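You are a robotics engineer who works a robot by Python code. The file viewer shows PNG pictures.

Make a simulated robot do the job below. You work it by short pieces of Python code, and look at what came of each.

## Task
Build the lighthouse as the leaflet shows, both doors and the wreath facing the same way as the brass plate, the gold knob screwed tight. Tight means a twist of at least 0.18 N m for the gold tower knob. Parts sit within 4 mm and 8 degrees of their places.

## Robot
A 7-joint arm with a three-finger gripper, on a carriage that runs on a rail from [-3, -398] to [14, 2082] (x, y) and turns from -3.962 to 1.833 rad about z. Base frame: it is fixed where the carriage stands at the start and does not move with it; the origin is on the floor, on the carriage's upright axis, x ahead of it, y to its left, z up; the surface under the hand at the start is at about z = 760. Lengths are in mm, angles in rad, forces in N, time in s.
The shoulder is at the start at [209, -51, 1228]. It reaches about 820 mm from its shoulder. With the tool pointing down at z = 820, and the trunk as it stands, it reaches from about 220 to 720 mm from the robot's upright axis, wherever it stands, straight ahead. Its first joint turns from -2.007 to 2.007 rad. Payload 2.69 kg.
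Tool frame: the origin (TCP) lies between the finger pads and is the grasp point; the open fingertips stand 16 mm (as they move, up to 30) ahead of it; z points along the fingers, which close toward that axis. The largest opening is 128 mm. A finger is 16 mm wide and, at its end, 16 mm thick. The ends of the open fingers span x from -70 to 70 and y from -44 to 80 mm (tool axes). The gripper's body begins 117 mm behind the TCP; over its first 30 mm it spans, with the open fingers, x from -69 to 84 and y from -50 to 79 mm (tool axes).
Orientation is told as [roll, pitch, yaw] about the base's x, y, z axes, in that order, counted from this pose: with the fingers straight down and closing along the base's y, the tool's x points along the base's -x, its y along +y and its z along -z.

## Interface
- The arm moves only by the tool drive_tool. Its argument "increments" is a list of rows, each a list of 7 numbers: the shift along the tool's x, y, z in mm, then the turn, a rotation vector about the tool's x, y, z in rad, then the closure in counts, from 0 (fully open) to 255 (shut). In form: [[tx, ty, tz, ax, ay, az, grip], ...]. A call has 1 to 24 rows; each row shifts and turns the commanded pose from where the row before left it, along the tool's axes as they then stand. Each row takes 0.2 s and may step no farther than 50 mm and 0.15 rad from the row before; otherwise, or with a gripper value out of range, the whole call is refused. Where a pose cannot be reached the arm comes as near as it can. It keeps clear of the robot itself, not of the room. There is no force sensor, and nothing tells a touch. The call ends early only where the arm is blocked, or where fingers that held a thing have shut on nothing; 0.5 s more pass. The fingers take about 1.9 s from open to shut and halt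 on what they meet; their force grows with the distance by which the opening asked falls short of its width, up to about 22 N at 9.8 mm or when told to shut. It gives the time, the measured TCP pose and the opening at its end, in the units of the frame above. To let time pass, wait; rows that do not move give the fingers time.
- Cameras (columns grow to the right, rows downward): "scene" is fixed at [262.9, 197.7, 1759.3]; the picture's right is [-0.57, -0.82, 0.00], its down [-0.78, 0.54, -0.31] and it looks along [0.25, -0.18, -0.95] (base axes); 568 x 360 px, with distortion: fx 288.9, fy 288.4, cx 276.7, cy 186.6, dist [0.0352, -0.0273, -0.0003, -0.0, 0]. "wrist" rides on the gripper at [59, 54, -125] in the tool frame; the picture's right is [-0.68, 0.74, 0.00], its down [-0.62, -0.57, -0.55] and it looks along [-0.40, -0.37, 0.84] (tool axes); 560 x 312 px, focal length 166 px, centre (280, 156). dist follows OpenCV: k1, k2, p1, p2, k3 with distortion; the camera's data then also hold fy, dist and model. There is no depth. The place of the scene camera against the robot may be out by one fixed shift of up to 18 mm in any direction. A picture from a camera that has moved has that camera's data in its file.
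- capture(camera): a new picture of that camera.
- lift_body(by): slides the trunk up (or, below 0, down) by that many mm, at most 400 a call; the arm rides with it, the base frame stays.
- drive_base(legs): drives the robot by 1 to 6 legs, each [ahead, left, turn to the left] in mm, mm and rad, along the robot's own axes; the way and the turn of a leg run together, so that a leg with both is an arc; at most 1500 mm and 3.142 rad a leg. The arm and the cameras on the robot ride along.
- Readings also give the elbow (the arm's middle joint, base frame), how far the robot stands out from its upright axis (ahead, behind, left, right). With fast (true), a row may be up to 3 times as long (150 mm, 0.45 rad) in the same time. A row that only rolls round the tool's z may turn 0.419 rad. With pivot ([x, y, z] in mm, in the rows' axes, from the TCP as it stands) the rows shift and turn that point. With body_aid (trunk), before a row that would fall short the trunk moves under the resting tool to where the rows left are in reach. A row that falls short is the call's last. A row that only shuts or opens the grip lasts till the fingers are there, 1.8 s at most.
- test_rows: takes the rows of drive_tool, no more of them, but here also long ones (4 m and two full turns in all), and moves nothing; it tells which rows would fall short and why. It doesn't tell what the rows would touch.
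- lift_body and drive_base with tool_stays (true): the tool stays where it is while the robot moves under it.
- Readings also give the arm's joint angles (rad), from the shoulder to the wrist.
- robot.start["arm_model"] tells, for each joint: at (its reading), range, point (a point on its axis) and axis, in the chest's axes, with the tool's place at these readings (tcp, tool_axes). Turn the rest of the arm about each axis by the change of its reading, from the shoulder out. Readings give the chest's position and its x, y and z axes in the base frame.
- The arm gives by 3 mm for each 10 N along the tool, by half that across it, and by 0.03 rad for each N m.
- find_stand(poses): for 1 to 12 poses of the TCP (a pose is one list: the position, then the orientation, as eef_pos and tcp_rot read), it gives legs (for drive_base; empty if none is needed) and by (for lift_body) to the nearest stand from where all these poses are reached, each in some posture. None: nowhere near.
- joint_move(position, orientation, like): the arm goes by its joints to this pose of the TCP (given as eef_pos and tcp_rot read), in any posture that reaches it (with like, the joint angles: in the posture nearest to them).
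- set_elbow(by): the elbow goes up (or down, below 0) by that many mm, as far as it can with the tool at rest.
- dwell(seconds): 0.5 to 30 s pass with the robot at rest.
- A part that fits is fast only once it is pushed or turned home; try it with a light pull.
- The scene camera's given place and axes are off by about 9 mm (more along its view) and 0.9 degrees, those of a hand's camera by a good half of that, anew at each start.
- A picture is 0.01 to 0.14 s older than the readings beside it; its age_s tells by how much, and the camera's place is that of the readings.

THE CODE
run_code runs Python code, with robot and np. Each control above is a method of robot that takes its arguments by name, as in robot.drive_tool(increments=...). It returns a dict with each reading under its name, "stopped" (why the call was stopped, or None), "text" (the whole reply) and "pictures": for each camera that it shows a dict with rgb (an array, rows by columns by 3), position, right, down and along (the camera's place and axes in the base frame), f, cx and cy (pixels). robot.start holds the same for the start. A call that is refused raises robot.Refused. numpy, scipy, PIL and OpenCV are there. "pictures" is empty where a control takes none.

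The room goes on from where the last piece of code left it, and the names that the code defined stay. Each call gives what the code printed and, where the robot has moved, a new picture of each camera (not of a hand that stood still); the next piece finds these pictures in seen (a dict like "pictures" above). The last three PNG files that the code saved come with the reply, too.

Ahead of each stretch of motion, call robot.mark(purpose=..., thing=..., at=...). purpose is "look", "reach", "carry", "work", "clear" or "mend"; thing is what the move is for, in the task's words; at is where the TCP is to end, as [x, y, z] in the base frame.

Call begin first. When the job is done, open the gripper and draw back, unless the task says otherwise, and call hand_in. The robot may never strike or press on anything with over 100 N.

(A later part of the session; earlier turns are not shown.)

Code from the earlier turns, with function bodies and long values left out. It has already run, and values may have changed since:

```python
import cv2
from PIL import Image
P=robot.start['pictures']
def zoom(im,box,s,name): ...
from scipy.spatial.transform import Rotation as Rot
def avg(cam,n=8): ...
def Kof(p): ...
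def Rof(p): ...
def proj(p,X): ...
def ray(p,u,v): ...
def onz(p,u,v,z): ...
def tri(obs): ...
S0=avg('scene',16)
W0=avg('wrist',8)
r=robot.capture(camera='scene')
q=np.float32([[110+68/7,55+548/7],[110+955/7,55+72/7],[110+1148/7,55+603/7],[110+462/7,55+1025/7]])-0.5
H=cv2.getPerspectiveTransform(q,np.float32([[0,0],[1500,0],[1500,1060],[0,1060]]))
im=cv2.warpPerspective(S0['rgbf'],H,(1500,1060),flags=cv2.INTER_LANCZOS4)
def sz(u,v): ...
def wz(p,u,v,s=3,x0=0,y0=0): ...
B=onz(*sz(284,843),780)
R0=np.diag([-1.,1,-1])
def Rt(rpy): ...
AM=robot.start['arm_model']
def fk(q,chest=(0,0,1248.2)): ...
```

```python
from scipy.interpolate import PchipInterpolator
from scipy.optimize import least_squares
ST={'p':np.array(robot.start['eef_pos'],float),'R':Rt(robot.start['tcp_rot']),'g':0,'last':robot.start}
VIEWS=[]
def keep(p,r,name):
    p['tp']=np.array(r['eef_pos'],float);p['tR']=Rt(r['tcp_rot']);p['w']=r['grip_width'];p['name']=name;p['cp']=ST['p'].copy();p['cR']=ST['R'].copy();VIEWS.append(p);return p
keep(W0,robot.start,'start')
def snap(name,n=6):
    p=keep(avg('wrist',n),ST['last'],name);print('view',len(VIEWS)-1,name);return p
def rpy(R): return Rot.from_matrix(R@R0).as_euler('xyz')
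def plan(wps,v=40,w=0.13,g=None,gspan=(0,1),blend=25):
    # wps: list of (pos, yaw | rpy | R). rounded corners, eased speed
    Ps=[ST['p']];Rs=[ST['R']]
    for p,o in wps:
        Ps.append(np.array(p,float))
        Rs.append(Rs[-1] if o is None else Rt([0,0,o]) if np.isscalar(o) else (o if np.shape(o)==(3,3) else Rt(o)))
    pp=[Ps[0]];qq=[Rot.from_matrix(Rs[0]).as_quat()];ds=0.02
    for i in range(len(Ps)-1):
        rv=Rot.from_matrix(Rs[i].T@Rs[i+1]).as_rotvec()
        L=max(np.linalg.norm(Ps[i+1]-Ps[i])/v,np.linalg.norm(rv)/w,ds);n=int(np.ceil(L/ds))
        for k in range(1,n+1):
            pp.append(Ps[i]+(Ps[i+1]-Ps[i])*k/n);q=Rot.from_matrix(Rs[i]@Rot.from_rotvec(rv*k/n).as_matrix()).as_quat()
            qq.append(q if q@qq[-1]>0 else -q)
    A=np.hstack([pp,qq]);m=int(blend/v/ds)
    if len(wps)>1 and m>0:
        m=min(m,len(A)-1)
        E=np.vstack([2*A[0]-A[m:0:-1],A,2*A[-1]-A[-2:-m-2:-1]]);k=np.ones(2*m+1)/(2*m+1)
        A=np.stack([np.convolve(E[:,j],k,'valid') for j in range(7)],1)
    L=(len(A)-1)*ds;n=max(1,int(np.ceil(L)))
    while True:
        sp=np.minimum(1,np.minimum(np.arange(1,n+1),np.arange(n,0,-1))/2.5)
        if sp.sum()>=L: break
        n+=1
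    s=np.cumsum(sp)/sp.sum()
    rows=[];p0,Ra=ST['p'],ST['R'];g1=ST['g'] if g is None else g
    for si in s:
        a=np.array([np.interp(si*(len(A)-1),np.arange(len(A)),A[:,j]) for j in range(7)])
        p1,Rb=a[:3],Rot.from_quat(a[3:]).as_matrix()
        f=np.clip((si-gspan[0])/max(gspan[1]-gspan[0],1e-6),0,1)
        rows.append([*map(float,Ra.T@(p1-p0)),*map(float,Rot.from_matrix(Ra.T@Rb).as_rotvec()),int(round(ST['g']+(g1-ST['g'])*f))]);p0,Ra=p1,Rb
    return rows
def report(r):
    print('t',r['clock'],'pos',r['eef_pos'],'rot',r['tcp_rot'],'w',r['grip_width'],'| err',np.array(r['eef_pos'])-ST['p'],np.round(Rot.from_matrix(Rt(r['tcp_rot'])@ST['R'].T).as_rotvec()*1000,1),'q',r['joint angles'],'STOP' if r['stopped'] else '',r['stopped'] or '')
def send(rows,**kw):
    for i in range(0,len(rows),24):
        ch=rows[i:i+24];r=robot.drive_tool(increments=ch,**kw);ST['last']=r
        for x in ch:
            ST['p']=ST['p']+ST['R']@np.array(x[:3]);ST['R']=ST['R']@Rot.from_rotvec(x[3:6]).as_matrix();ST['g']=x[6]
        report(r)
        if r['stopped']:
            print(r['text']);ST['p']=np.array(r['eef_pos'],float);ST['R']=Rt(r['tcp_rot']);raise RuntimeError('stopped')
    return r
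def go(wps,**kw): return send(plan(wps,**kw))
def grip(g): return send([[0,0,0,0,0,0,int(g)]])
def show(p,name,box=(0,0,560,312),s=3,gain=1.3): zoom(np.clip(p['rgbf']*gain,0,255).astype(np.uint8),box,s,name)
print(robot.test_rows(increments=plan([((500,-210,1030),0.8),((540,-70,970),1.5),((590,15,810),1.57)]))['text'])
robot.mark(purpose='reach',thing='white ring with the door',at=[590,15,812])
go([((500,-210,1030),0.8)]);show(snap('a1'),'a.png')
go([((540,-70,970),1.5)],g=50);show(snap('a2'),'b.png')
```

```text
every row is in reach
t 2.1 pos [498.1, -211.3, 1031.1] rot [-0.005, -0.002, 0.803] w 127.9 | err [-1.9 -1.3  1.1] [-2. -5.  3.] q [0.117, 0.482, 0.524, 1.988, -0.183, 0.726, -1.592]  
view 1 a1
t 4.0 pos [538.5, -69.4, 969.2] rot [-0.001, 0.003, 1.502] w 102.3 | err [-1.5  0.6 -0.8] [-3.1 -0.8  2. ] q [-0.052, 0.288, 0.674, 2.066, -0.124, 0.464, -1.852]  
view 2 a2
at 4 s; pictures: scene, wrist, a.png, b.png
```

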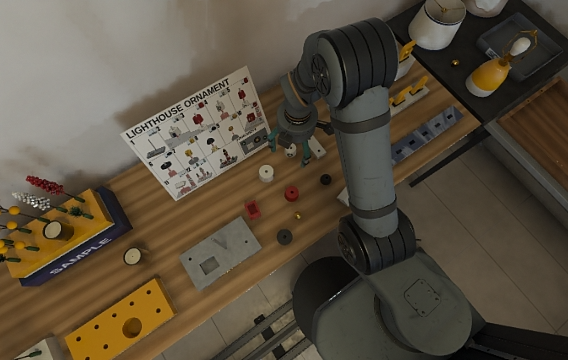

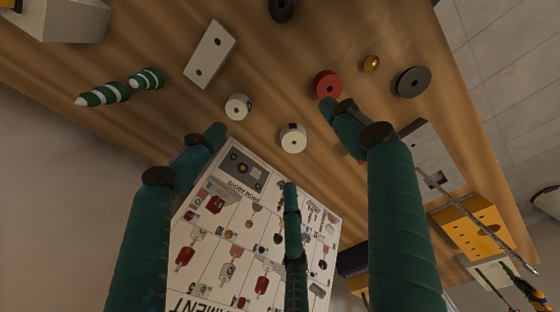

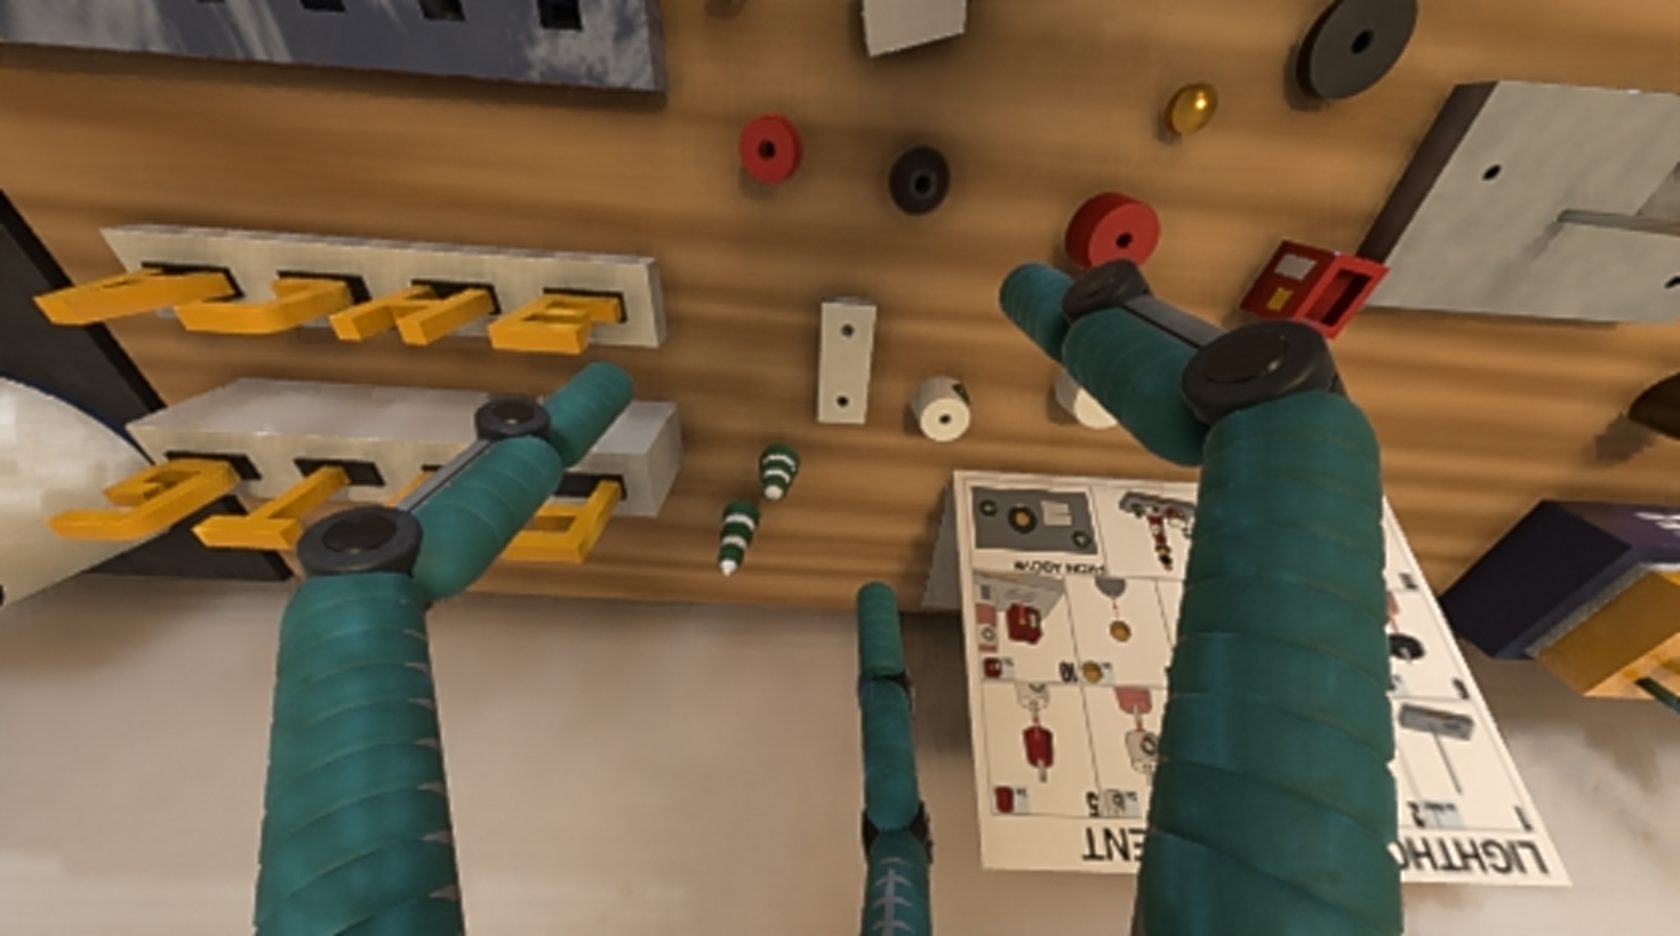

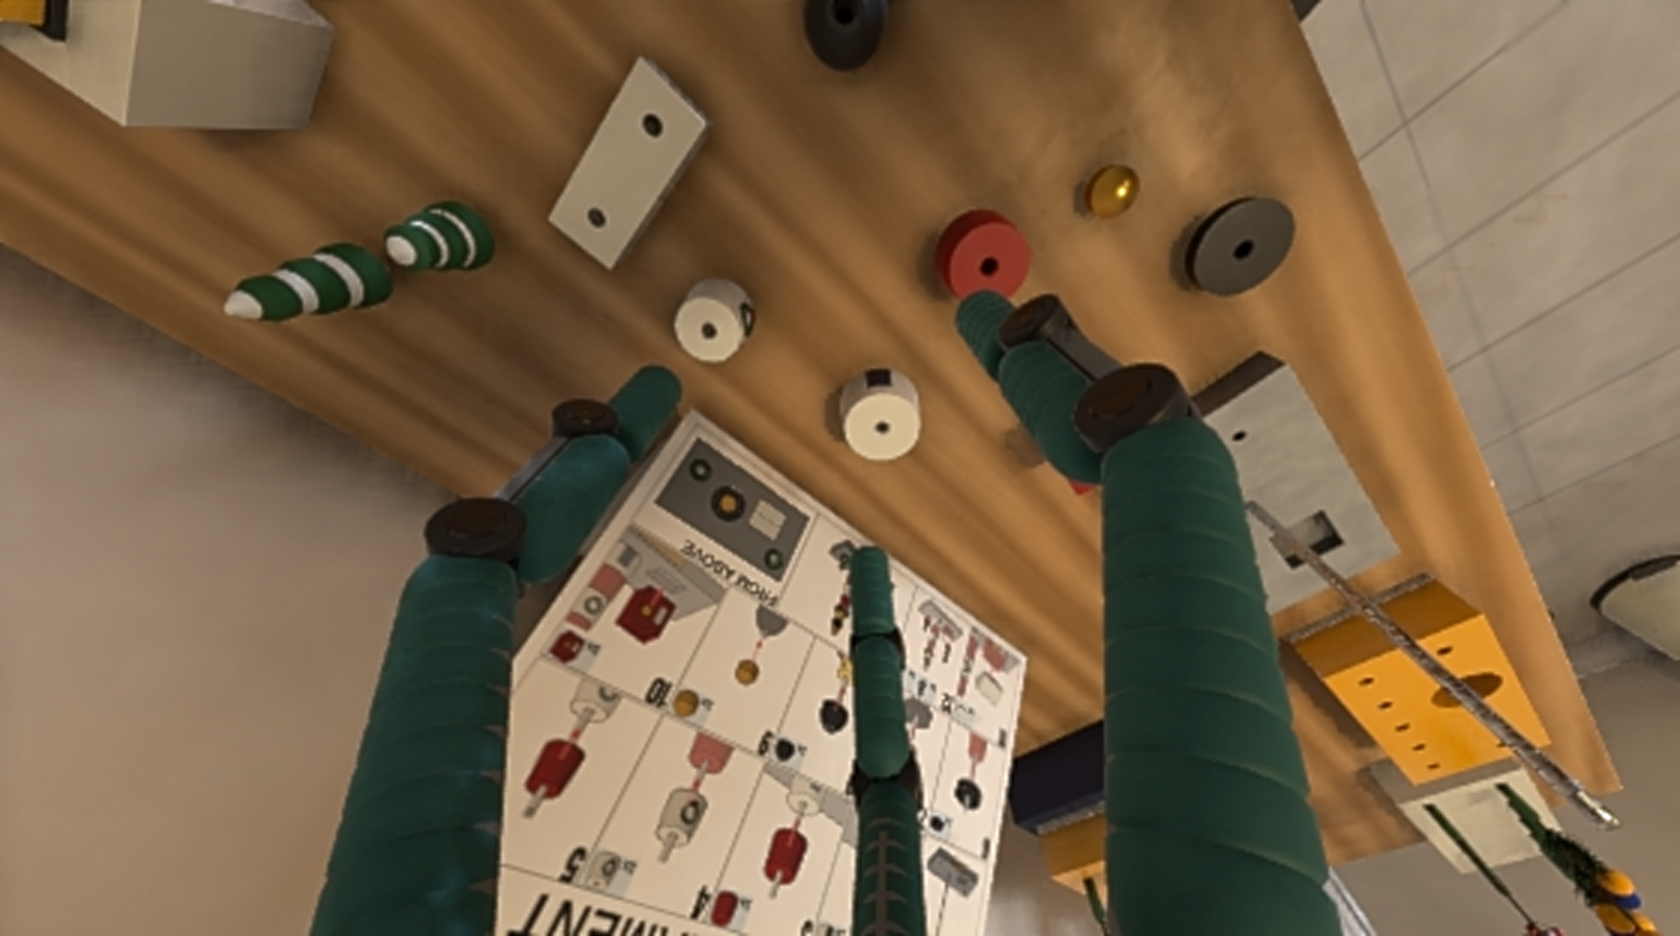

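```python
for p in VIEWS: print(p['tR'].T@(p['position']-p['tp']),np.round(Rof(p)@p['tR'],4).tolist())
OBS={}
def ob(vi,d,s=3,x0=0,y0=0):
    for n,(u,v) in d.items(): OBS[(vi,n)]=np.array([x0+(u+.5)/s-.5,y0+(v+.5)/s-.5])
ob(0,dict(redS=(897,63),wreath=(1238,130),h1=(1063,149),h2=(1104,220),pc1=(1075,100),pc2=(1025,148),pc3=(1091,261),pc4=(1141,223),lf1=(1281,188),treeT=(1118,457)))
ob(1,dict(redS=(767,149),wreath=(945,419),h1=(847,330),h2=(843,401),pc1=(876,305),pc2=(822,302),pc3=(818,421),pc4=(865,423),lf1=(954,470),treeT=(727,575),redL=(1124,240),gal=(1362,41),dome=(922,183),knob=(1191,108),hR=(1492,172),bFR=(1497,82)))
ob(2,dict(wreath=(709,330),h1=(653,125),h2=(597,217),pc1=(707,124),pc2=(641,57),pc3=(549,219),pc4=(610,269),lf1=(693,409),treeT=(222,309),redL=(989,265),gal=(1243,249),dome=(844,10),knob=(1112,191),hR=(1240,436),bFR=(1283,364),door=(882,427),bFL=(1399,552),rodtop=(1611,823)))
ob('s',dict(door=(344,455),wreath=(615,196),redL=(628,683),dome=(1010,526),h1=(923,229),h2=(818,95),knob=(690,939),pc1=(915,312),pc2=(1005,243),pc3=(829,26),pc4=(737,82),lf1=(432,122)),11,235,130)
ob('s',dict(hR=(816,403),hL=(199,594),bFR=(990,467),bFL=(297,950),rodtop=(440,373)),11,172,205)
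ob('s',dict(redS=(907,423),gal=(573,783),treeT=(702,53)),5,170,80)
C0p=np.mean([p['tR'].T@(p['position']-p['tp']) for p in VIEWS],0)
C0R=Rot.from_matrix([Rof(p)@p['tR'] for p in VIEWS]).mean().as_matrix()
CAL={'w':np.zeros(6),'s':np.zeros(6),'d':{},'pp':np.zeros(3)};PT={}
def cam(vi,c=None):
    c=c or CAL
    if vi=='s':
        R=Rot.from_matrix(Rof(S0)).as_matrix()@Rot.from_rotvec(c['s'][3:]/1000).as_matrix().T
        return dict(S0,position=S0['position']+c['s'][:3],right=R[0],down=R[1],along=R[2])
    p=VIEWS[vi];d=c['d'].get(vi%len(VIEWS),np.zeros(6))
    tR=Rot.from_rotvec(d[3:]/1000).as_matrix()@p['tR'];tp=p['tp']+d[:3]
    R=C0R@Rot.from_rotvec(c['w'][3:]/1000).as_matrix().T@tR.T
    return dict(p,position=tp+tR@(C0p+c['w'][:3]),right=R[0],down=R[1],along=R[2],tp=tp,tR=tR,cx=p['cx']+c['pp'][0],cy=p['cy']+c['pp'][1],f=p['f']+c['pp'][2])
EXTRA=[]
def ba(verbose=True):
    names=sorted({n for (v,n) in OBS if sum(1 for (a,b) in OBS if b==n)>=2});vs=sorted({v for v,n in OBS if v!='s'})
    for n in names:
        if n not in PT: PT[n]=tri([(cam(v),*OBS[(v,b)]) for v,b in OBS if b==n])[0]
    x0=np.concatenate([CAL['w'],CAL['s'],CAL['pp']]+[CAL['d'].get(v,np.zeros(6)) for v in vs]+[PT[n] for n in names])
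    def un(x):
        k=15+6*len(vs)
        return {'w':x[:6],'s':x[6:12],'pp':x[12:15],'d':{v:x[15+6*i:21+6*i] for i,v in enumerate(vs)}},{n:x[k+3*i:k+3*i+3] for i,n in enumerate(names)}
    byv={v:[n for (a,n) in OBS if a==v and n in names] for v in vs+['s']}
    def res(x):
        c,pt=un(x);r=[c['w']/[4,4,4,7,7,7],c['s']/[12,12,15,15,15,15],(c['pp']-[-.5,-.5,0])/[.3,.3,.1]]+[c['d'][v]/[.4,.4,.4,1.5,1.5,1.5] for v in vs]
        for v,ns in byv.items():
            if ns:
                e=((proj(cam(v,c),[pt[n] for n in ns])-[OBS[(v,n)] for n in ns])/.3).ravel();r.append(np.sign(e)*np.sqrt(8*(np.sqrt(1+e*e/4)-1)))
        for f in EXTRA: r.append(np.ravel(f(c,pt)))
        return np.concatenate(r)
    s=least_squares(res,x0);c,pt=un(s.x);CAL.update(c);PT.update(pt)
    sd=np.sqrt(np.diag(np.linalg.inv(s.jac.T@s.jac)));cs,ps=un(sd)
    print('cost',s.cost*2,'dof',len(s.fun)-len(x0),'w',c['w'],'sd',cs['w'],'s',c['s'],'pp',c['pp'])
    for v,ns in byv.items():
        for n in ns:
            e=proj(cam(v),pt[n])-OBS[(v,n)]
            if np.abs(e).max()>.8: print(' big',v,n,e)
    for n in names:
        if verbose is True or (verbose and n in verbose): print(n,pt[n],ps[n])
    if verbose is True: print(c['d'])
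ba()
```

```text
[  60.6    53.62 -124.25] [[-0.6769, 0.736, 0.0013], [-0.6157, -0.5653, -0.5489], [-0.4033, -0.3723, 0.8359]]
[  58.34   54.01 -124.89] [[-0.6771, 0.7358, -0.0007], [-0.6149, -0.5662, -0.5489], [-0.4043, -0.3711, 0.8359]]
[  59.49   54.74 -126.48] [[-0.6755, 0.7374, -0.0002], [-0.6158, -0.5642, -0.5499], [-0.4056, -0.3713, 0.8352]]
cost 42.99171999499951 dof 69 w [-2.12  1.65  0.16  0.18  0.81 -0.95] sd [1.41 1.78 3.88 3.   3.2  5.26] s [-17.59  -1.7    3.27  -2.58  -3.41   2.76] pp [-0.52 -0.38 -0.01]
bFL [365.27 416.03 780.3 ] [3.28 5.14 4.98]
bFR [366.34 175.68 778.53] [2.06 3.11 4.87]
dome [ 439.89 -158.    773.58] [1.13 0.93 5.16]
door [579.82  12.29 789.14] [2.45 2.21 5.26]
gal [351.8   90.5  769.93] [1.67 2.41 4.93]
h1 [ 542.57 -200.41  771.81] [1.82 1.26 5.12]
h2 [ 603.07 -200.07  772.98] [2.3  1.54 5.15]
hR [410.6  207.59 780.2 ] [2.27 3.37 4.86]
knob [388.35   8.45 762.58] [1.36 1.8  5.06]
lf1 [677.64 -88.03 757.49] [3.   2.08 5.22]
pc1 [ 522.68 -180.11  769.64] [1.67 1.17 5.12]
pc2 [ 522.7  -220.13  771.99] [1.66 1.2  5.11]
pc3 [ 624.11 -220.39  771.03] [2.48 1.67 5.19]
pc4 [ 623.78 -180.2   772.18] [2.48 1.64 5.15]
redL [463.68 -19.29 789.1 ] [1.54 1.69 5.02]
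redS [ 426.8  -258.64  786.96] [1.11 0.99 5.31]
rodtop [ 430.36  274.84 1000.06] [2.7  3.85 4.1 ]
treeT [ 731.73 -290.91  854.22] [3.47 2.37 4.87]
wreath [ 606.   -114.82  789.37] [2.36 1.66 5.01]
{0: array([ 0.05, -0.13, -0.12, -0.73,  0.15,  0.36]), 1: array([-0.14,  0.23, -0.05,  0.58, -0.18,  0.48]), 2: array([ 0.11, -0.1 ,  0.17, -0.44,  0.44, -0.83])}
at 4 s; pictures: none, as the robot has not moved
```

```python
def circ(c,r,n=72,R=np.eye(3)):
    a=np.linspace(0,2*np.pi,n+1);return np.array(c)+np.stack([r*np.cos(a),r*np.sin(a),0*a],1)@R.T
def overlay(vi,curves,box=None,s=None,gain=1.3,name=None,pad=15,col=(255,0,255),p=None):
    p=p or cam(vi);U=[proj(p,np.atleast_2d(c)) for c in curves]
    if box is None:
        A=np.vstack(U);h,w=p['rgb'].shape[:2];box=(max(0,int(A[:,0].min()-pad)),max(0,int(A[:,1].min()-pad)),min(w,int(A[:,0].max()+pad)),min(h,int(A[:,1].max()+pad)))
    x0,y0,x1,y1=box;s=s or max(1,int(700/max(x1-x0,y1-y0)))
    im=np.clip(cv2.resize(p['rgbf'][y0:y1,x0:x1]*gain,None,fx=s,fy=s,interpolation=cv2.INTER_CUBIC),0,255).astype(np.uint8)
    for u in U:
        q=((u-[x0,y0]+.5)*s-.5)
        if len(q)==1: cv2.drawMarker(im,tuple(int(round(a)) for a in q[0]),col,cv2.MARKER_CROSS,10,1)
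        else: cv2.polylines(im,[np.int32(np.round(q*16))],False,col,1,cv2.LINE_AA,4)
    print('view',vi,'box',box,'s',s,'size',im.shape[1::-1])
    if name: Image.fromarray(im).save(name)
    return im
def tile(ims,name):
    h=max(i.shape[0] for i in ims);Image.fromarray(np.hstack([np.pad(i,((0,h-i.shape[0]),(0,0),(0,0))) for i in ims])).save(name)
p=cam(1);ims=[]
for a in (90,210,330):
    d=np.array([np.cos(np.radians(a)),np.sin(np.radians(a)),0])
    c=p['tp']+p['tR']@(72*d+[0,0,8]);n=c-p['position'];n/=np.linalg.norm(n);e=np.cross(n,[0,0,1]);e/=np.linalg.norm(e)
    cs=[circ(c,8,R=np.stack([e,np.cross(n,e),n],1))]+[circ(p['tp']+p['tR']@(72*d+[0,0,z]),8,R=p['tR']) for z in (16,-10)]
    ims.append(overlay(1,cs,s=8,gain=1.8,pad=10))
tile(ims,'a.png')
```

```text
view 1 box (322, 71, 376, 122) s 8 size (432, 408)
view 1 box (273, 180, 309, 228) s 8 size (288, 384)
view 1 box (166, 105, 219, 155) s 8 size (424, 400)
at 4 s; pictures: a.png
```

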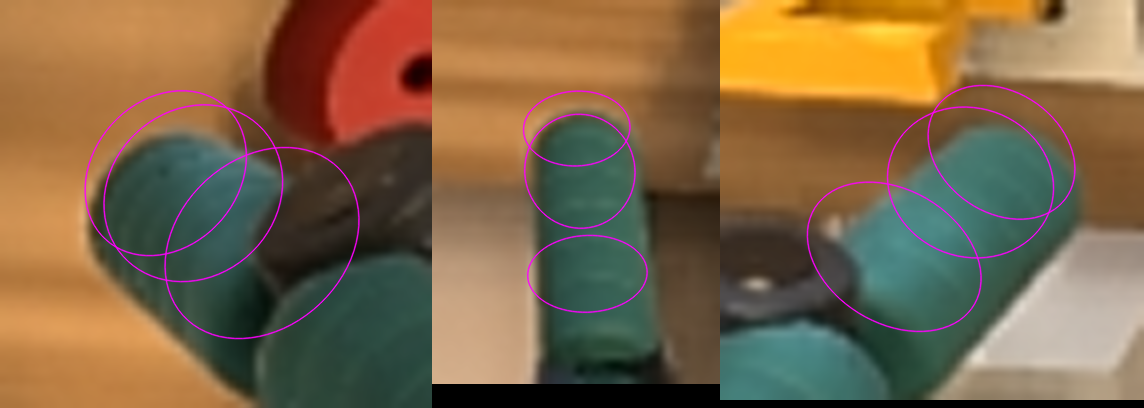

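```python
go([((580,12,865),1.57)],g=85);p=snap('a3');show(p,'a.png');show(p,'b.png',(230,50,340,150),9)
```

```text
t 5.7 pos [579.8, 10.0, 866.3] rot [0.0, -0.002, 1.566] w 87.0 | err [-0.2 -2.   1.3] [ 2. -0. -4.] q [-0.161, 0.204, 1.051, 1.805, -0.082, 0.333, -1.693]  
view 3 a3
at 6 s; pictures: scene, wrist, a.png, b.png
```

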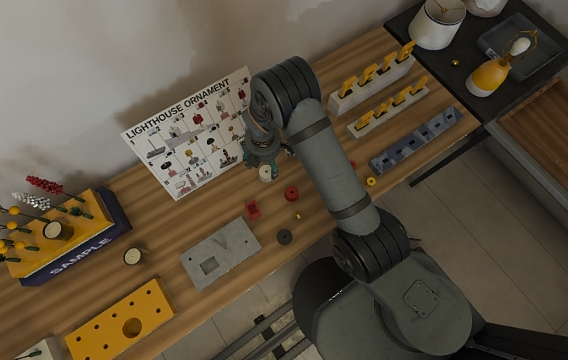

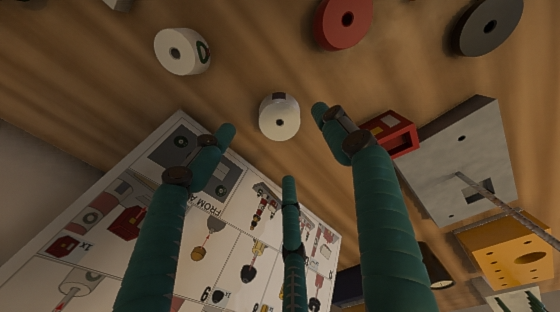

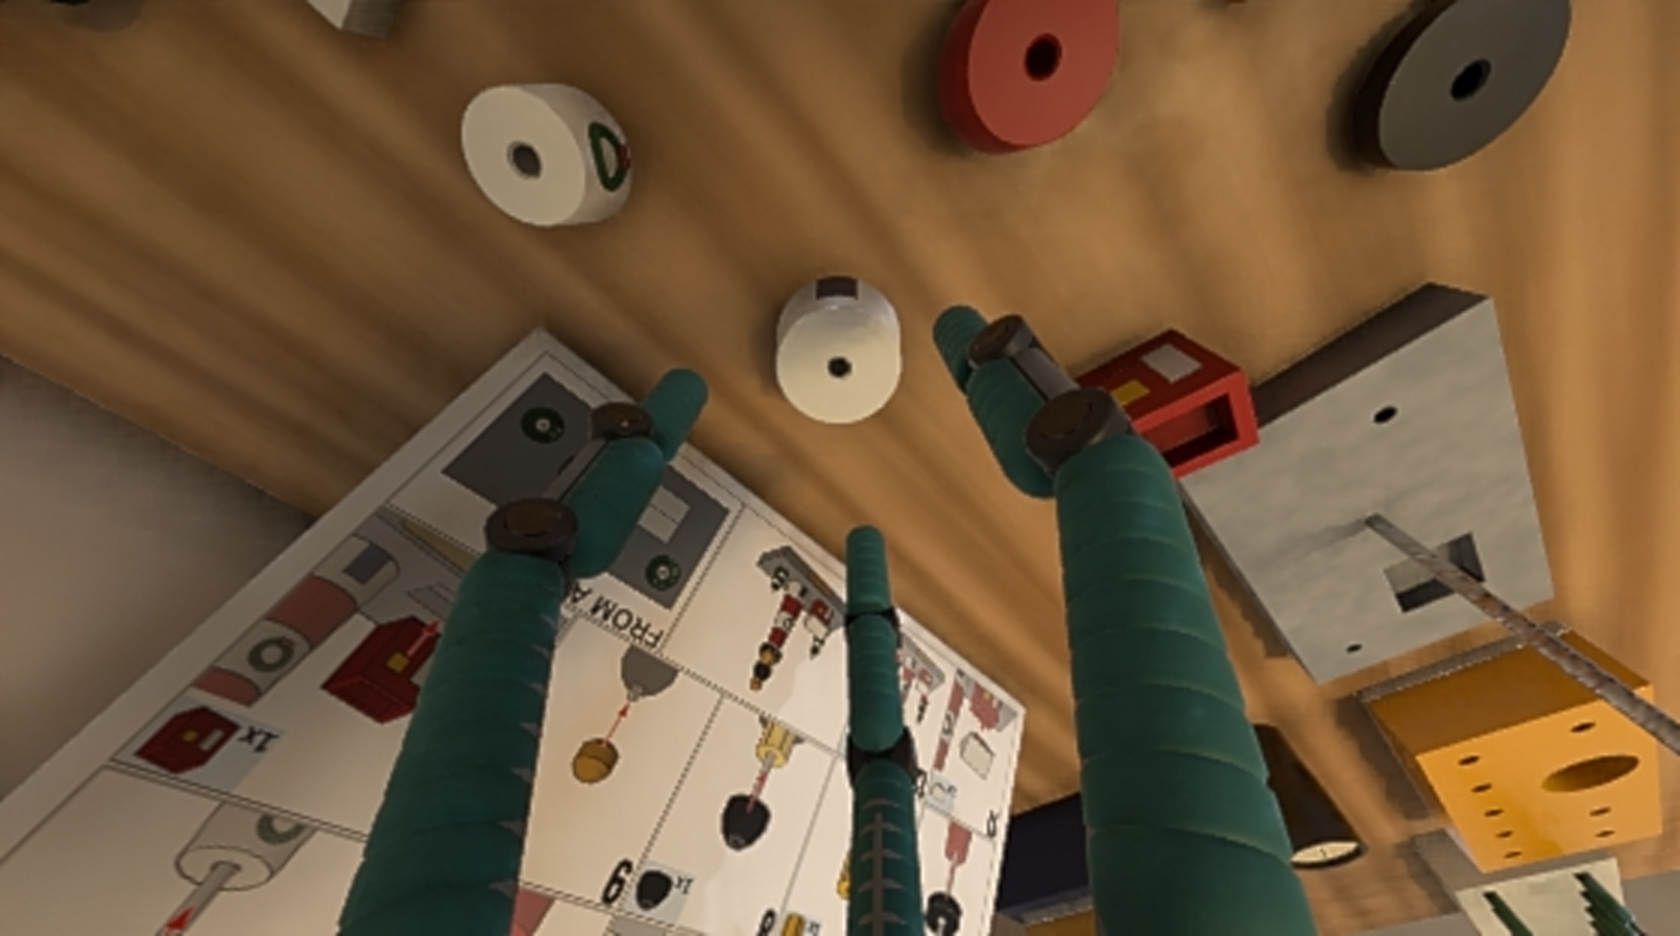

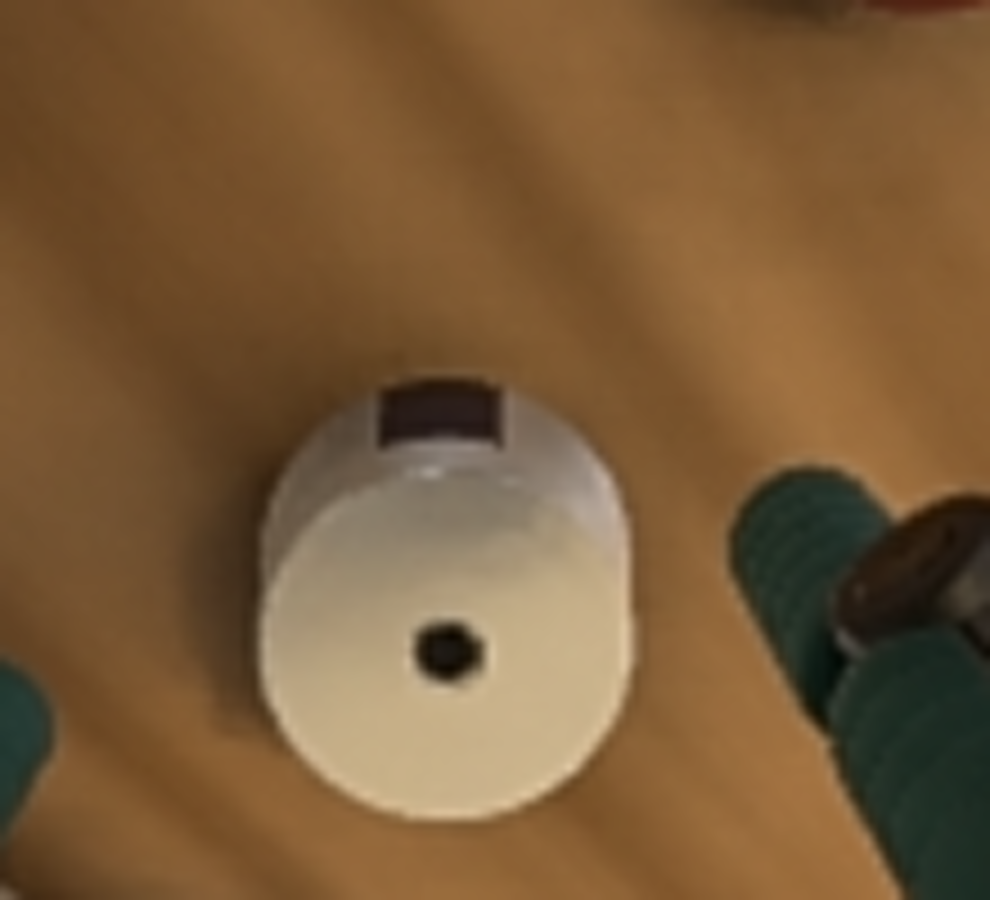

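```python
from scipy.ndimage import map_coordinates
ob(3,dict(wreath=(525,160),redL=(1043,57),gal=(1470,79),hR=(1385,414),hL=(1354,648),bFR=(1492,298),bFL=(1553,598),bBL=(1318,684),lf1=(539,327),rodfoot=(1372,519)))
ob(3,dict(door=(449,653)),9,230,50)
ob(2,dict(rodfoot=(1252,507)));ob(1,dict(rodfoot=(1566,217)));ob('s',dict(bBL=(75,577)),11,172,205)
ba()
def samp(p,uv):
    uv=np.asarray(uv);return np.stack([map_coordinates(p['rgbf'][...,c],[uv[...,1],uv[...,0]],order=3,mode='nearest') for c in range(3)],-1)
def edges(p,U,N,rng=2.5):
    t=np.arange(-rng,rng+.01,.1);I=samp(p,U[:,None]+t[None,:,None]*N[:,None])
    G=np.linalg.norm(I[:,6:]-I[:,:-6],axis=2);k=G.argmax(1);ok=(k>0)&(k<G.shape[1]-1)&(U[:,0]>2)&(U[:,1]>2)&(U[:,0]<557)&(U[:,1]<309)
    return U+t[3:-3][k][:,None]*N,G.max(1)*ok
def backz(p,E,z):
    D=np.c_[(E[:,0]-p['cx'])/p['f'],(E[:,1]-p['cy'])/p['f'],np.ones(len(E))]@Rof(p);return p['position']+D*((z-p['position'][2])/D[:,2])[:,None]
def fitcirc(vi,c,r,rng=2.5,arc=None,fixr=False,thr=3):
    p=cam(vi);c=np.array(c,float);a=np.radians(np.arange(0,360,5.) if arc is None else np.concatenate([np.arange(x,y,3.) for x,y in arc]));d=np.c_[np.cos(a),np.sin(a),0*a]
    for it in range(3):
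        U=proj(p,c+r*d);T=proj(p,c+r*d+.1*np.c_[-d[:,1],d[:,0],0*a])-U;N=np.c_[T[:,1],-T[:,0]];N/=np.linalg.norm(N,axis=1)[:,None]
        E,G=edges(p,U,N,rng if it==0 else 1.5);X=backz(p,E[G>thr],c[2])
        s=least_squares(lambda x:np.r_[np.hypot(X[:,0]-x[0],X[:,1]-x[1])-(r if fixr else x[2]),1e-3*(x[2]-r)],[c[0],c[1],r],loss='cauchy',f_scale=.25)
        c[:2]=s.x[:2];r=r if fixr else s.x[2]
    return c,round(r,2),round(float(np.median(np.abs(s.fun))),2),len(X)
for n,r in (('door',25),('wreath',20),('redL',22),('gal',26)):
    for v in (2,3): print(n,v,fitcirc(v,PT[n],r),fitcirc(v,PT[n],4.7))
Z=lambda z:np.array([0,0,z*1.])
tile([overlay(3,[circ(PT['door'],25),circ(PT['door']-Z(36),28)]),overlay(3,[circ(PT['wreath'],20),circ(PT['wreath']-Z(36),22)])],'a.png')
show(VIEWS[2],'b.png',(490,240,550,290),14)
```

```text
cost 88.90609246850191 dof 90 w [-1.38  3.35 -0.26  1.29  0.58 -1.86] sd [1.27 1.49 3.87 2.68 2.69 4.3 ] s [-17.81  -6.37  -4.1   -2.65  -4.52   4.14] pp [-0.47 -0.47 -0.01]
 big 2 bFR [ 0.98 -0.04]
 big 3 rodfoot [0.14 1.09]
bBL [492.97 411.55 783.97] [2.65 3.06 4.35]
bFL [365.03 409.03 785.27] [2.54 2.92 4.31]
bFR [365.86 169.83 785.44] [1.61 1.6  4.14]
dome [ 438.83 -158.31  777.84] [0.9  0.85 4.52]
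door [576.69  10.5  793.88] [1.63 1.48 4.66]
gal [351.27  87.27 774.09] [1.32 1.18 4.12]
h1 [ 540.53 -200.14  776.23] [1.27 1.12 4.45]
h2 [ 600.44 -199.74  777.37] [1.58 1.34 4.49]
hL [465.12 383.03 785.06] [2.5  2.85 4.31]
hR [409.13 202.92 784.37] [1.75 1.82 4.17]
knob [387.62   6.22 767.13] [1.09 1.13 4.35]
lf1 [673.84 -88.95 762.54] [1.76 1.57 4.25]
pc1 [ 520.81 -180.07  774.1 ] [1.17 1.05 4.44]
pc2 [ 520.91 -219.69  776.32] [1.19 1.08 4.45]
pc3 [ 621.33 -219.84  775.38] [1.71 1.44 4.53]
pc4 [ 620.91 -180.05  776.61] [1.68 1.41 4.49]
redL [462.07 -20.84 793.37] [1.11 0.97 4.16]
redS [ 425.94 -257.91  791.2 ] [0.93 0.88 4.71]
rodfoot [430.   270.18 785.52] [2.04 2.84 4.38]
rodtop [ 428.73  269.44 1001.8 ] [2.23 2.21 3.98]
treeT [ 727.93 -289.44  857.77] [2.46 2.   4.42]
wreath [ 603.58 -115.4   793.92] [1.42 1.3  4.16]
{0: array([-0.04, -0.06, -0.13, -0.37,  0.53,  0.55]), 1: array([ 0.07,  0.21, -0.04,  0.5 , -0.71,  1.1 ]), 2: array([-0.05, -0.08,  0.42, -1.01,  0.91, -0.29]), 3: array([ 0.04, -0.06, -0.25,  0.68, -0.42, -1.3 ])}
door 2 (array([577.12,  10.46, 793.88]), np.float64(25.91), 0.2, 71) (array([576.79,  10.05, 793.88]), np.float64(4.12), 0.19, 72)
door 3 (array([577.23,  10.62, 793.88]), np.float64(25.96), 0.14, 70) (array([576.81,  10.15, 793.88]), np.float64(4.38), 0.13, 72)
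wreath 2 (array([ 603.95, -115.63,  793.92]), np.float64(19.77), 0.18, 66) (array([ 603.62, -115.1 ,  793.92]), np.float64(4.5), 0.15, 72)
wreath 3 (array([ 604.25, -115.57,  793.92]), np.float64(19.72), 0.1, 70) (array([ 603.63, -115.08,  793.92]), np.float64(4.47), 0.11, 72)
redL 2 (array([462.23, -20.92, 793.37]), np.float64(22.61), 0.17, 63) (array([462.7 , -20.93, 793.37]), np.float64(4.87), 0.13, 72)
redL 3 (array([462.38, -20.6 , 793.37]), np.float64(22.72), 0.14, 48) (array([462.09, -20.74, 793.37]), np.float64(5.56), 0.08, 72)
gal 2 (array([351.48,  87.09, 774.09]), np.float64(27.2), 0.17, 71) (array([351.43,  87.57, 774.09]), np.float64(4.92), 0.17, 72)
gal 3 (array([351.46,  87.11, 774.09]), np.float64(27.12), 0.09, 53) (array([351.3 ,  87.42, 774.09]), np.float64(5.49), 0.12, 72)
view 3 box (244, 77, 314, 154) s 9 size (630, 693)
view 3 box (138, 12, 224, 89) s 8 size (688, 616)
at 6 s; pictures: a.png, b.png
```

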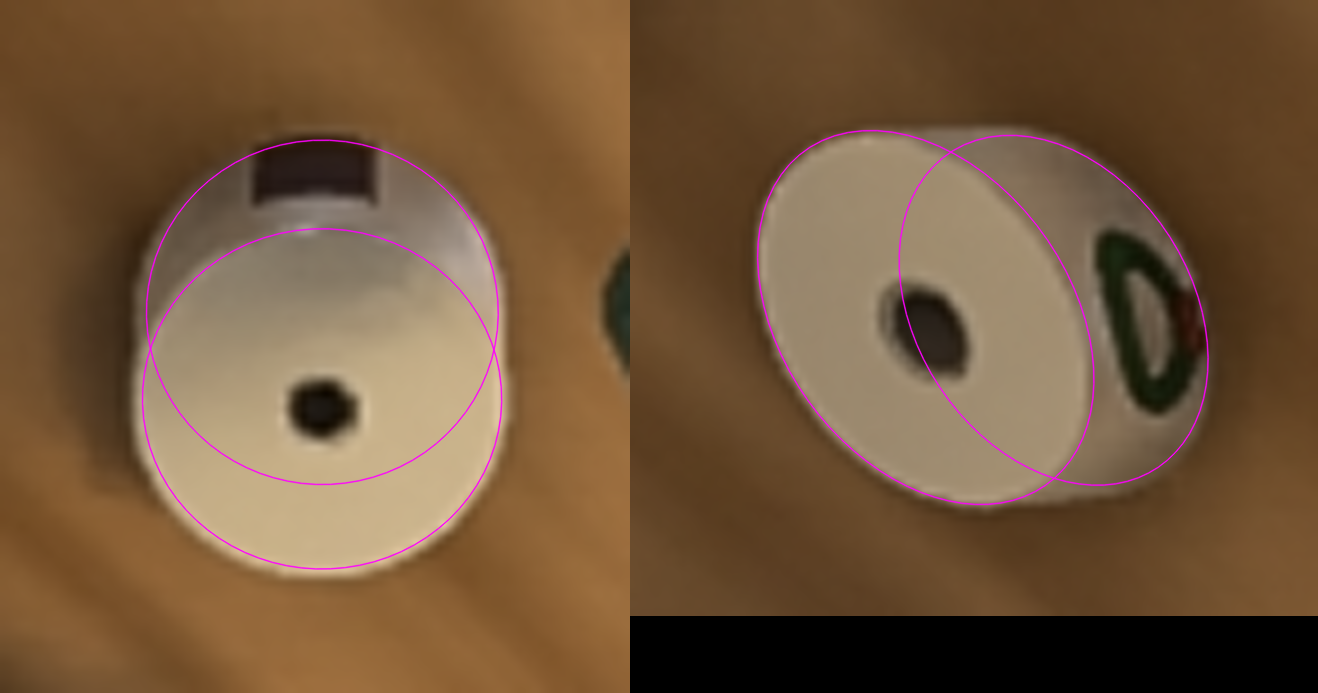

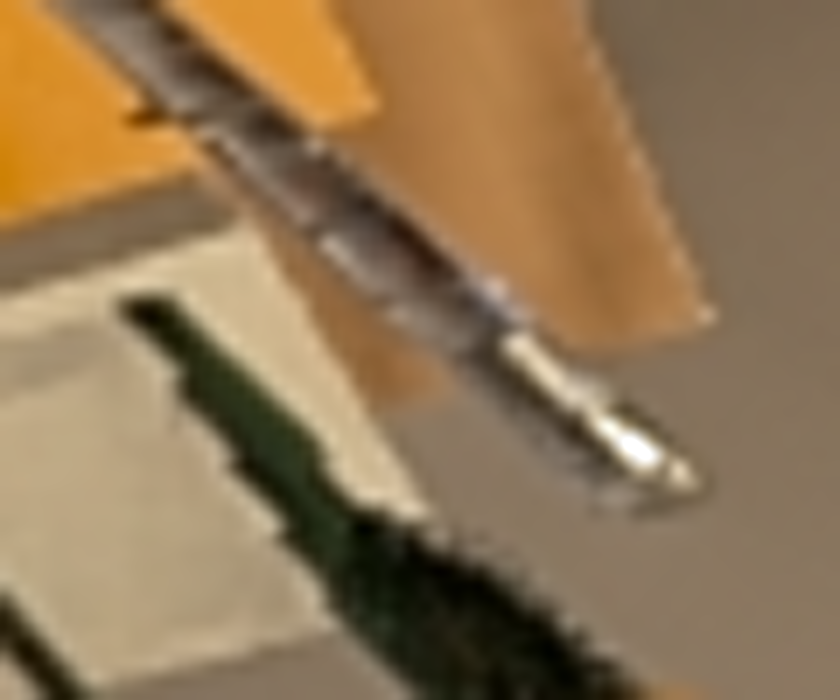

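```python
def sources(p):
    if 'rp' not in p: p['rp'],p['rR']=p['tp'].copy(),p['tR'].copy()
    kR=(C0R.T@Rot.from_matrix(Rof(p)).as_matrix()).T;kp=p['position']-kR@C0p
    return [(p['rp'],p['rR']),(kp,kR),(p['cp']+[-.8,-.7,.4],p['cR'])]
WS=[1,1,1]
def fuse():
    for p in VIEWS:
        S=sources(p);p['tp']=np.average([s[0] for s in S],0,WS);p['tR']=Rot.from_matrix([s[1] for s in S]).mean(WS).as_matrix()
fuse()
for n,r in (('door',26),('wreath',20),('redL',22.7),('gal',27)):
    for v in (2,3): OBS[(v,n)]=proj(cam(v),fitcirc(v,PT[n],r)[0])
def flat(c,pt):
    z=np.array([pt[n][2] for n in ('bBL','bFL','bFR','hL','hR','rodfoot')]);z2=np.array([pt[n][2] for n in ('h1','h2','pc1','pc2','pc3','pc4')])
    return np.r_[(z-z.mean())/.2,(z2-z2.mean())/.3,(pt['rodtop']-pt['rodfoot'])[:2]/.3]
EXTRA[:]=[flat]
ba()
for v,tips in ((1,[(1028,292),(876,600),(607,388)]),(2,[(982,317),(868,564),(657,390)]),(3,[(958,330),(865,544),(684,392)])):
    p=cam(v);out=[]
    for a,t in zip((90,210,330),tips):
        d=p['tR'].T@ray(*wz(p,*t));o=p['tR'].T@(p['position']-p['tp']);c=(p['w']/2+8)*np.array([np.cos(np.radians(a)),np.sin(np.radians(a))])
        s=(c-o[:2])@d[:2]/(d[:2]@d[:2]);X=o+s*d;out.append(np.r_[X[:2]-c,X[2]])
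    print(p['w'],out)
def rodprof(v,zs,c):
    p=cam(v);n=np.r_[c[:2]-p['position'][:2],0];n/=np.linalg.norm(n);e=np.array([-n[1],n[0],0]);t=np.arange(-15,15.01,.1)
    X=np.r_[c[:2],0]+t[None,:,None]*e+np.array(zs)[:,None,None]*np.array([0,0,1.])
    im=np.clip(samp(p,proj(p,X))*1.5,0,255).astype(np.uint8);im[::4,110]=im[::4,190]=(255,0,255);return im
tile([rodprof(v,np.arange(1015,775,-.25),PT['rodtop']) for v in (1,2,3)],'a.png')
```

```text
cost 101.53087703969462 dof 104 w [-1.21  2.2  -0.27 -0.97  0.45  2.25] sd [1.16 1.25 3.87 2.08 2.14 4.27] s [-13.46  -1.64  -2.49  -5.55  -1.56  -0.71] pp [-0.46 -0.52 -0.01]
 big 1 rodfoot [-0.11 -0.83]
 big 2 bFR [ 0.93 -0.09]
 big 3 rodfoot [0.22 0.85]
bBL [495.81 411.24 784.77] [2.58 2.67 4.12]
bFL [367.27 411.22 784.9 ] [2.47 2.6  4.12]
bFR [367.15 171.39 784.88] [1.59 1.46 4.12]
dome [ 439.05 -158.39  777.45] [0.85 0.84 4.49]
door [578.47  10.45 793.42] [1.54 1.46 4.61]
gal [352.33  88.39 773.86] [1.3  1.12 4.12]
h1 [ 540.93 -200.89  774.76] [1.19 1.11 4.28]
h2 [ 601.46 -200.8   774.81] [1.45 1.33 4.28]
hL [467.63 383.99 784.84] [2.43 2.52 4.12]
hR [411.04 203.46 784.8 ] [1.71 1.6  4.12]
knob [388.4    6.88 766.72] [1.06 1.1  4.35]
lf1 [675.3  -89.64 760.78] [1.69 1.56 4.23]
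pc1 [ 520.92 -180.67  774.64] [1.11 1.04 4.28]
pc2 [ 521.14 -220.48  774.77] [1.13 1.06 4.28]
pc3 [ 621.57 -220.9   774.71] [1.54 1.41 4.28]
pc4 [ 621.85 -181.06  774.77] [1.53 1.4  4.28]
redL [463.14 -20.22 792.32] [1.04 0.95 4.15]
redS [ 425.74 -258.29  790.19] [0.91 0.86 4.67]
rodfoot [431.57 271.43 784.85] [1.99 1.92 4.12]
rodtop [ 431.43  271.38 1002.22] [2.02 1.93 3.95]
treeT [ 728.74 -291.47  856.26] [2.35 1.97 4.32]
wreath [ 605.   -116.14  792.42] [1.34 1.3  4.14]
{0: array([ 0.11,  0.01, -0.12, -0.17,  0.12,  0.03]), 1: array([-0.15, -0.06,  0.17, -0.37, -0.19,  2.17]), 2: array([-0.  ,  0.1 , -0.13, -1.57,  1.17, -0.45]), 3: array([ 0.06, -0.04,  0.08,  1.85, -0.49, -1.89])}
127.9 [array([-0.42, -1.76, 10.77]), array([-0.24,  0.31, 10.06]), array([-2.5 , -0.04, 11.24])]
102.3 [array([-0.03, -1.6 , 16.42]), array([-0.01,  0.01, 17.18]), array([-2.25,  0.24, 17.37])]
87.0 [array([ 0.13, -1.28, 19.86]), array([-0.28,  0.36, 20.41]), array([-2.04,  0.39, 20.3 ])]
at 6 s; pictures: a.png
```

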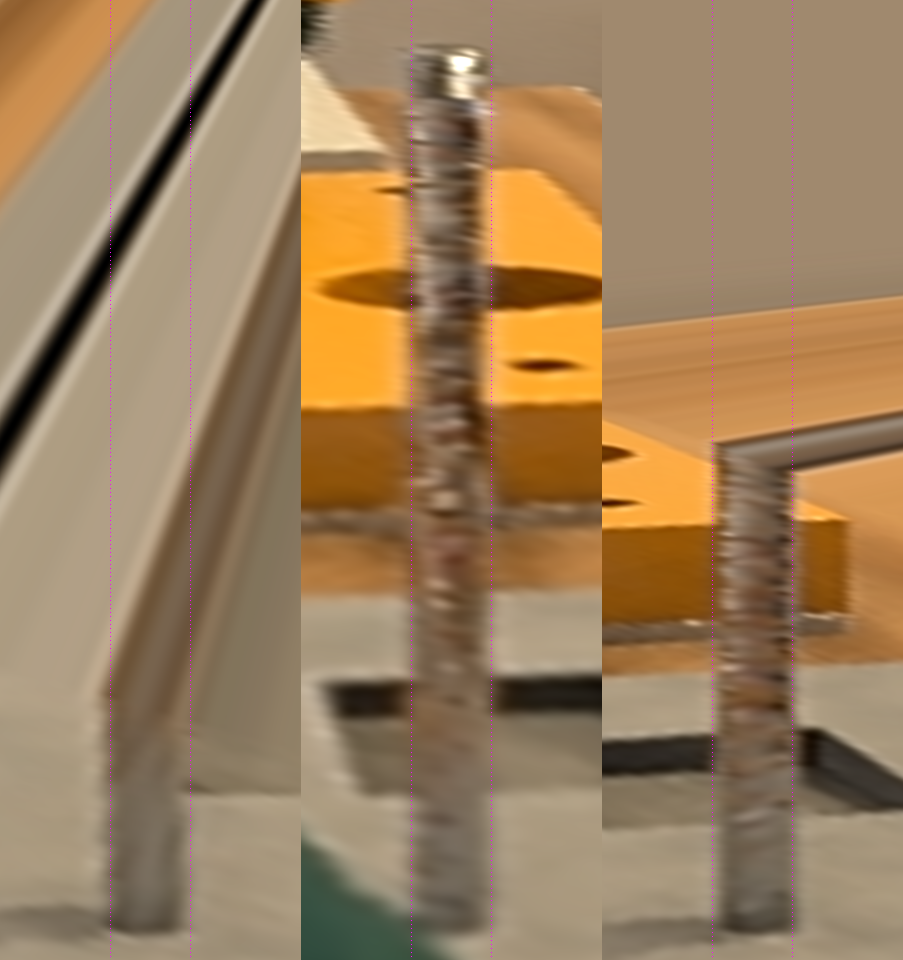

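```python
G=lambda w:int(np.clip(round(255*(1-w/128)),0,255))
CO=np.array([.8,.7,-.4])  # my commanded frame minus the true one
go([(np.array([578.2,10.2,812])+CO,1.57)],g=G(68),v=25);p=snap('a4');show(p,'a.png',(200,80,370,210),6)
grip(G(41));p=snap('a5');show(p,'b.png',(200,80,370,210),6)
```

```text
t 6.9 pos [578.9, 10.9, 810.2] rot [0.003, 0.004, 1.571] w 67.6 | err [-0.1  0.  -1.4] [-4.  3.  1.] q [-0.159, 0.197, 1.229, 1.703, -0.077, 0.244, -1.655]  
view 4 a4
t 7.7 pos [578.8, 10.6, 810.5] rot [0.003, 0.004, 1.571] w 53.1 | err [-0.2 -0.3 -1.1] [-4.  3.  1.] q [-0.159, 0.197, 1.227, 1.705, -0.079, 0.244, -1.655]  
view 5 a5
at 8 s; pictures: scene, wrist, a.png, b.png
```

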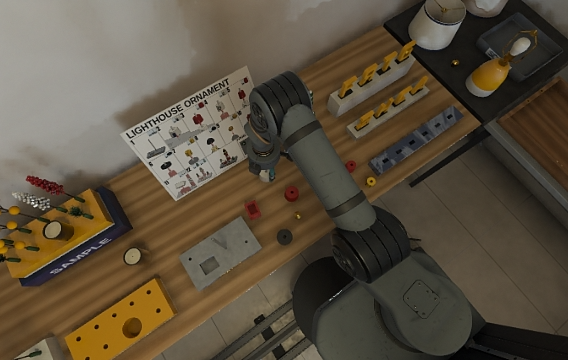

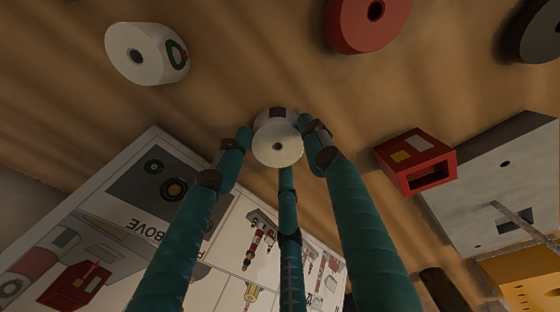

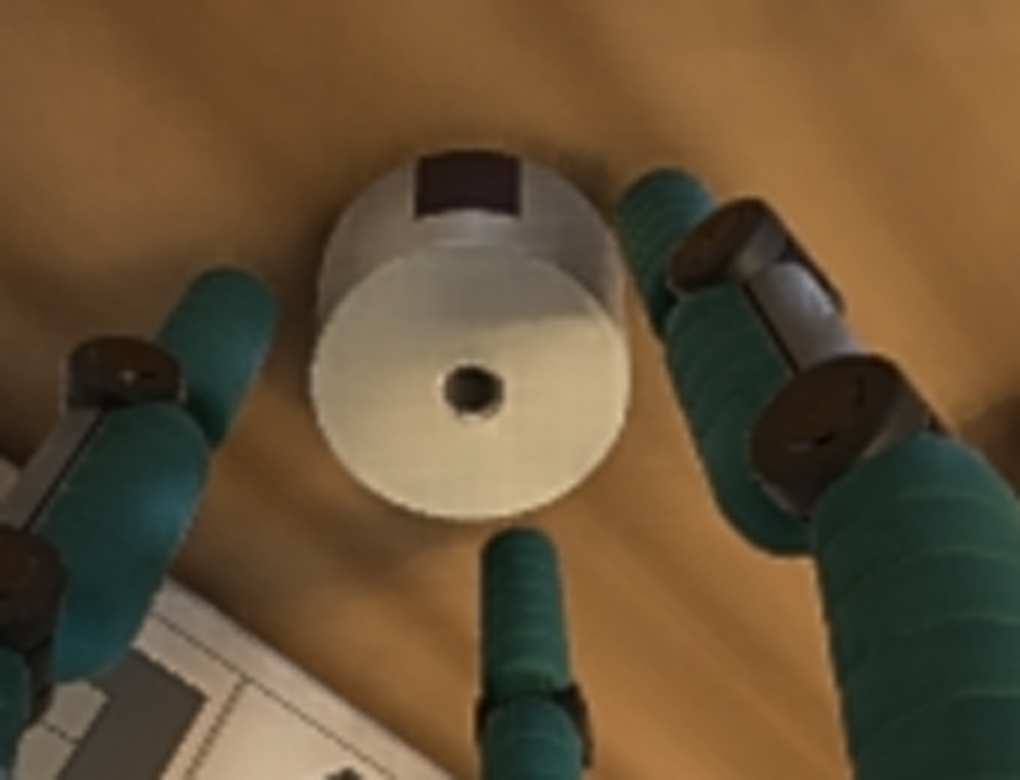

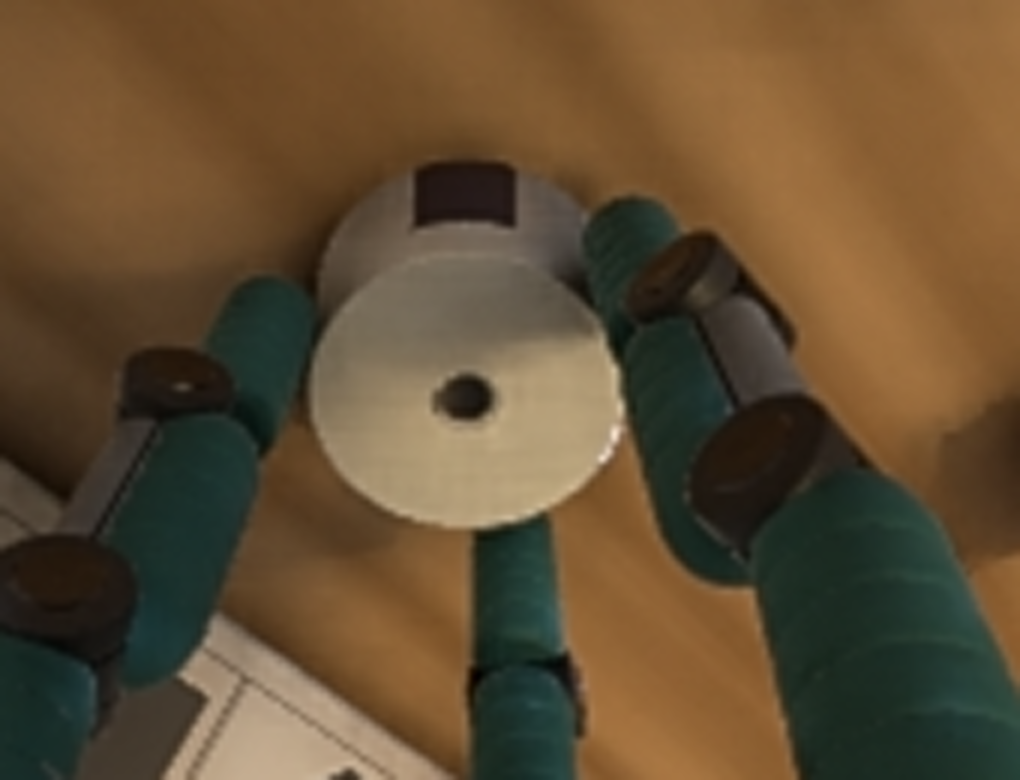

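```python
fuse()
for n,r in (('door',26),('wreath',20)): OBS[(4,n)]=proj(cam(4),fitcirc(4,PT[n],r,rng=4)[0])
c4=fitcirc(4,PT['door'],26,rng=4);c5=fitcirc(5,PT['door'],26,rng=4);print(c4,c5,cam(5)['tp'])
def oncone(p,u,v,c,rt,sl=3/35):
    d=ray(p,u,v);s=np.arange(30,600,.02);X=p['position']+s[:,None]*d
    f=np.hypot(X[:,0]-c[0],X[:,1]-c[1])-(rt+sl*(c[2]-X[:,2]));x=X[np.argmax(f<0)]-c
    return np.degrees(np.arctan2(x[1],x[0]))%360,x[2]
a=[oncone(*wz(cam(5),u,v,6,200,80),c5[0],26) for u,v in ((415,226),(516,225),(416,195),(515,195))];print(a)
da=np.mean([x[0] for x in a]);e=PT['bFL']-PT['bFR'];FRONT=np.degrees(np.arctan2(e[1],e[0]))+90
Y1=1.57+np.radians(FRONT-da);print(da,FRONT,Y1)
robot.mark(purpose='carry',thing='white ring with the door',at=[431,271,892])
go([((579,11,870),1.57),((520,130,1030),1.2)]);p=snap('a6');show(p,'a.png')
go([((490,200,1070),0.95),((463,255,1072),Y1)]);p=snap('a7');show(p,'b.png')
```

```text
(array([578.73,  10.89, 793.42]), np.float64(25.81), 0.12, 71) (array([580.39,  11.71, 793.42]), np.float64(25.91), 0.13, 71) [578.62  10.33 810.85]
[(np.float64(244.88681945498362), np.float64(-12.429537043479058)), (np.float64(209.75299988992924), np.float64(-12.772050093651274)), (np.float64(245.19887023078832), np.float64(-24.858089970688525)), (np.float64(210.04772383127195), np.float64(-24.606470696984275))]
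227.47160335174328 179.97117537661188 0.7409611357275339
t 10.0 pos [520.1, 126.5, 1029.8] rot [0.003, 0.0, 1.202] w 53.1 | err [ 0.1 -3.5 -0.2] [1.1 2.8 2. ] q [-0.461, 0.283, 0.492, 2.065, -0.173, 0.679, -1.199]  
view 6 a6
t 11.6 pos [462.5, 254.0, 1071.7] rot [0.0, 0.001, 0.742] w 53.1 | err [-0.5 -1.  -0.3] [-0.7  0.7  1. ] q [-0.752, 0.279, 0.387, 2.014, -0.23, 0.864, -0.492]  
view 7 a7
at 12 s; pictures: scene, wrist, a.png, b.png
```

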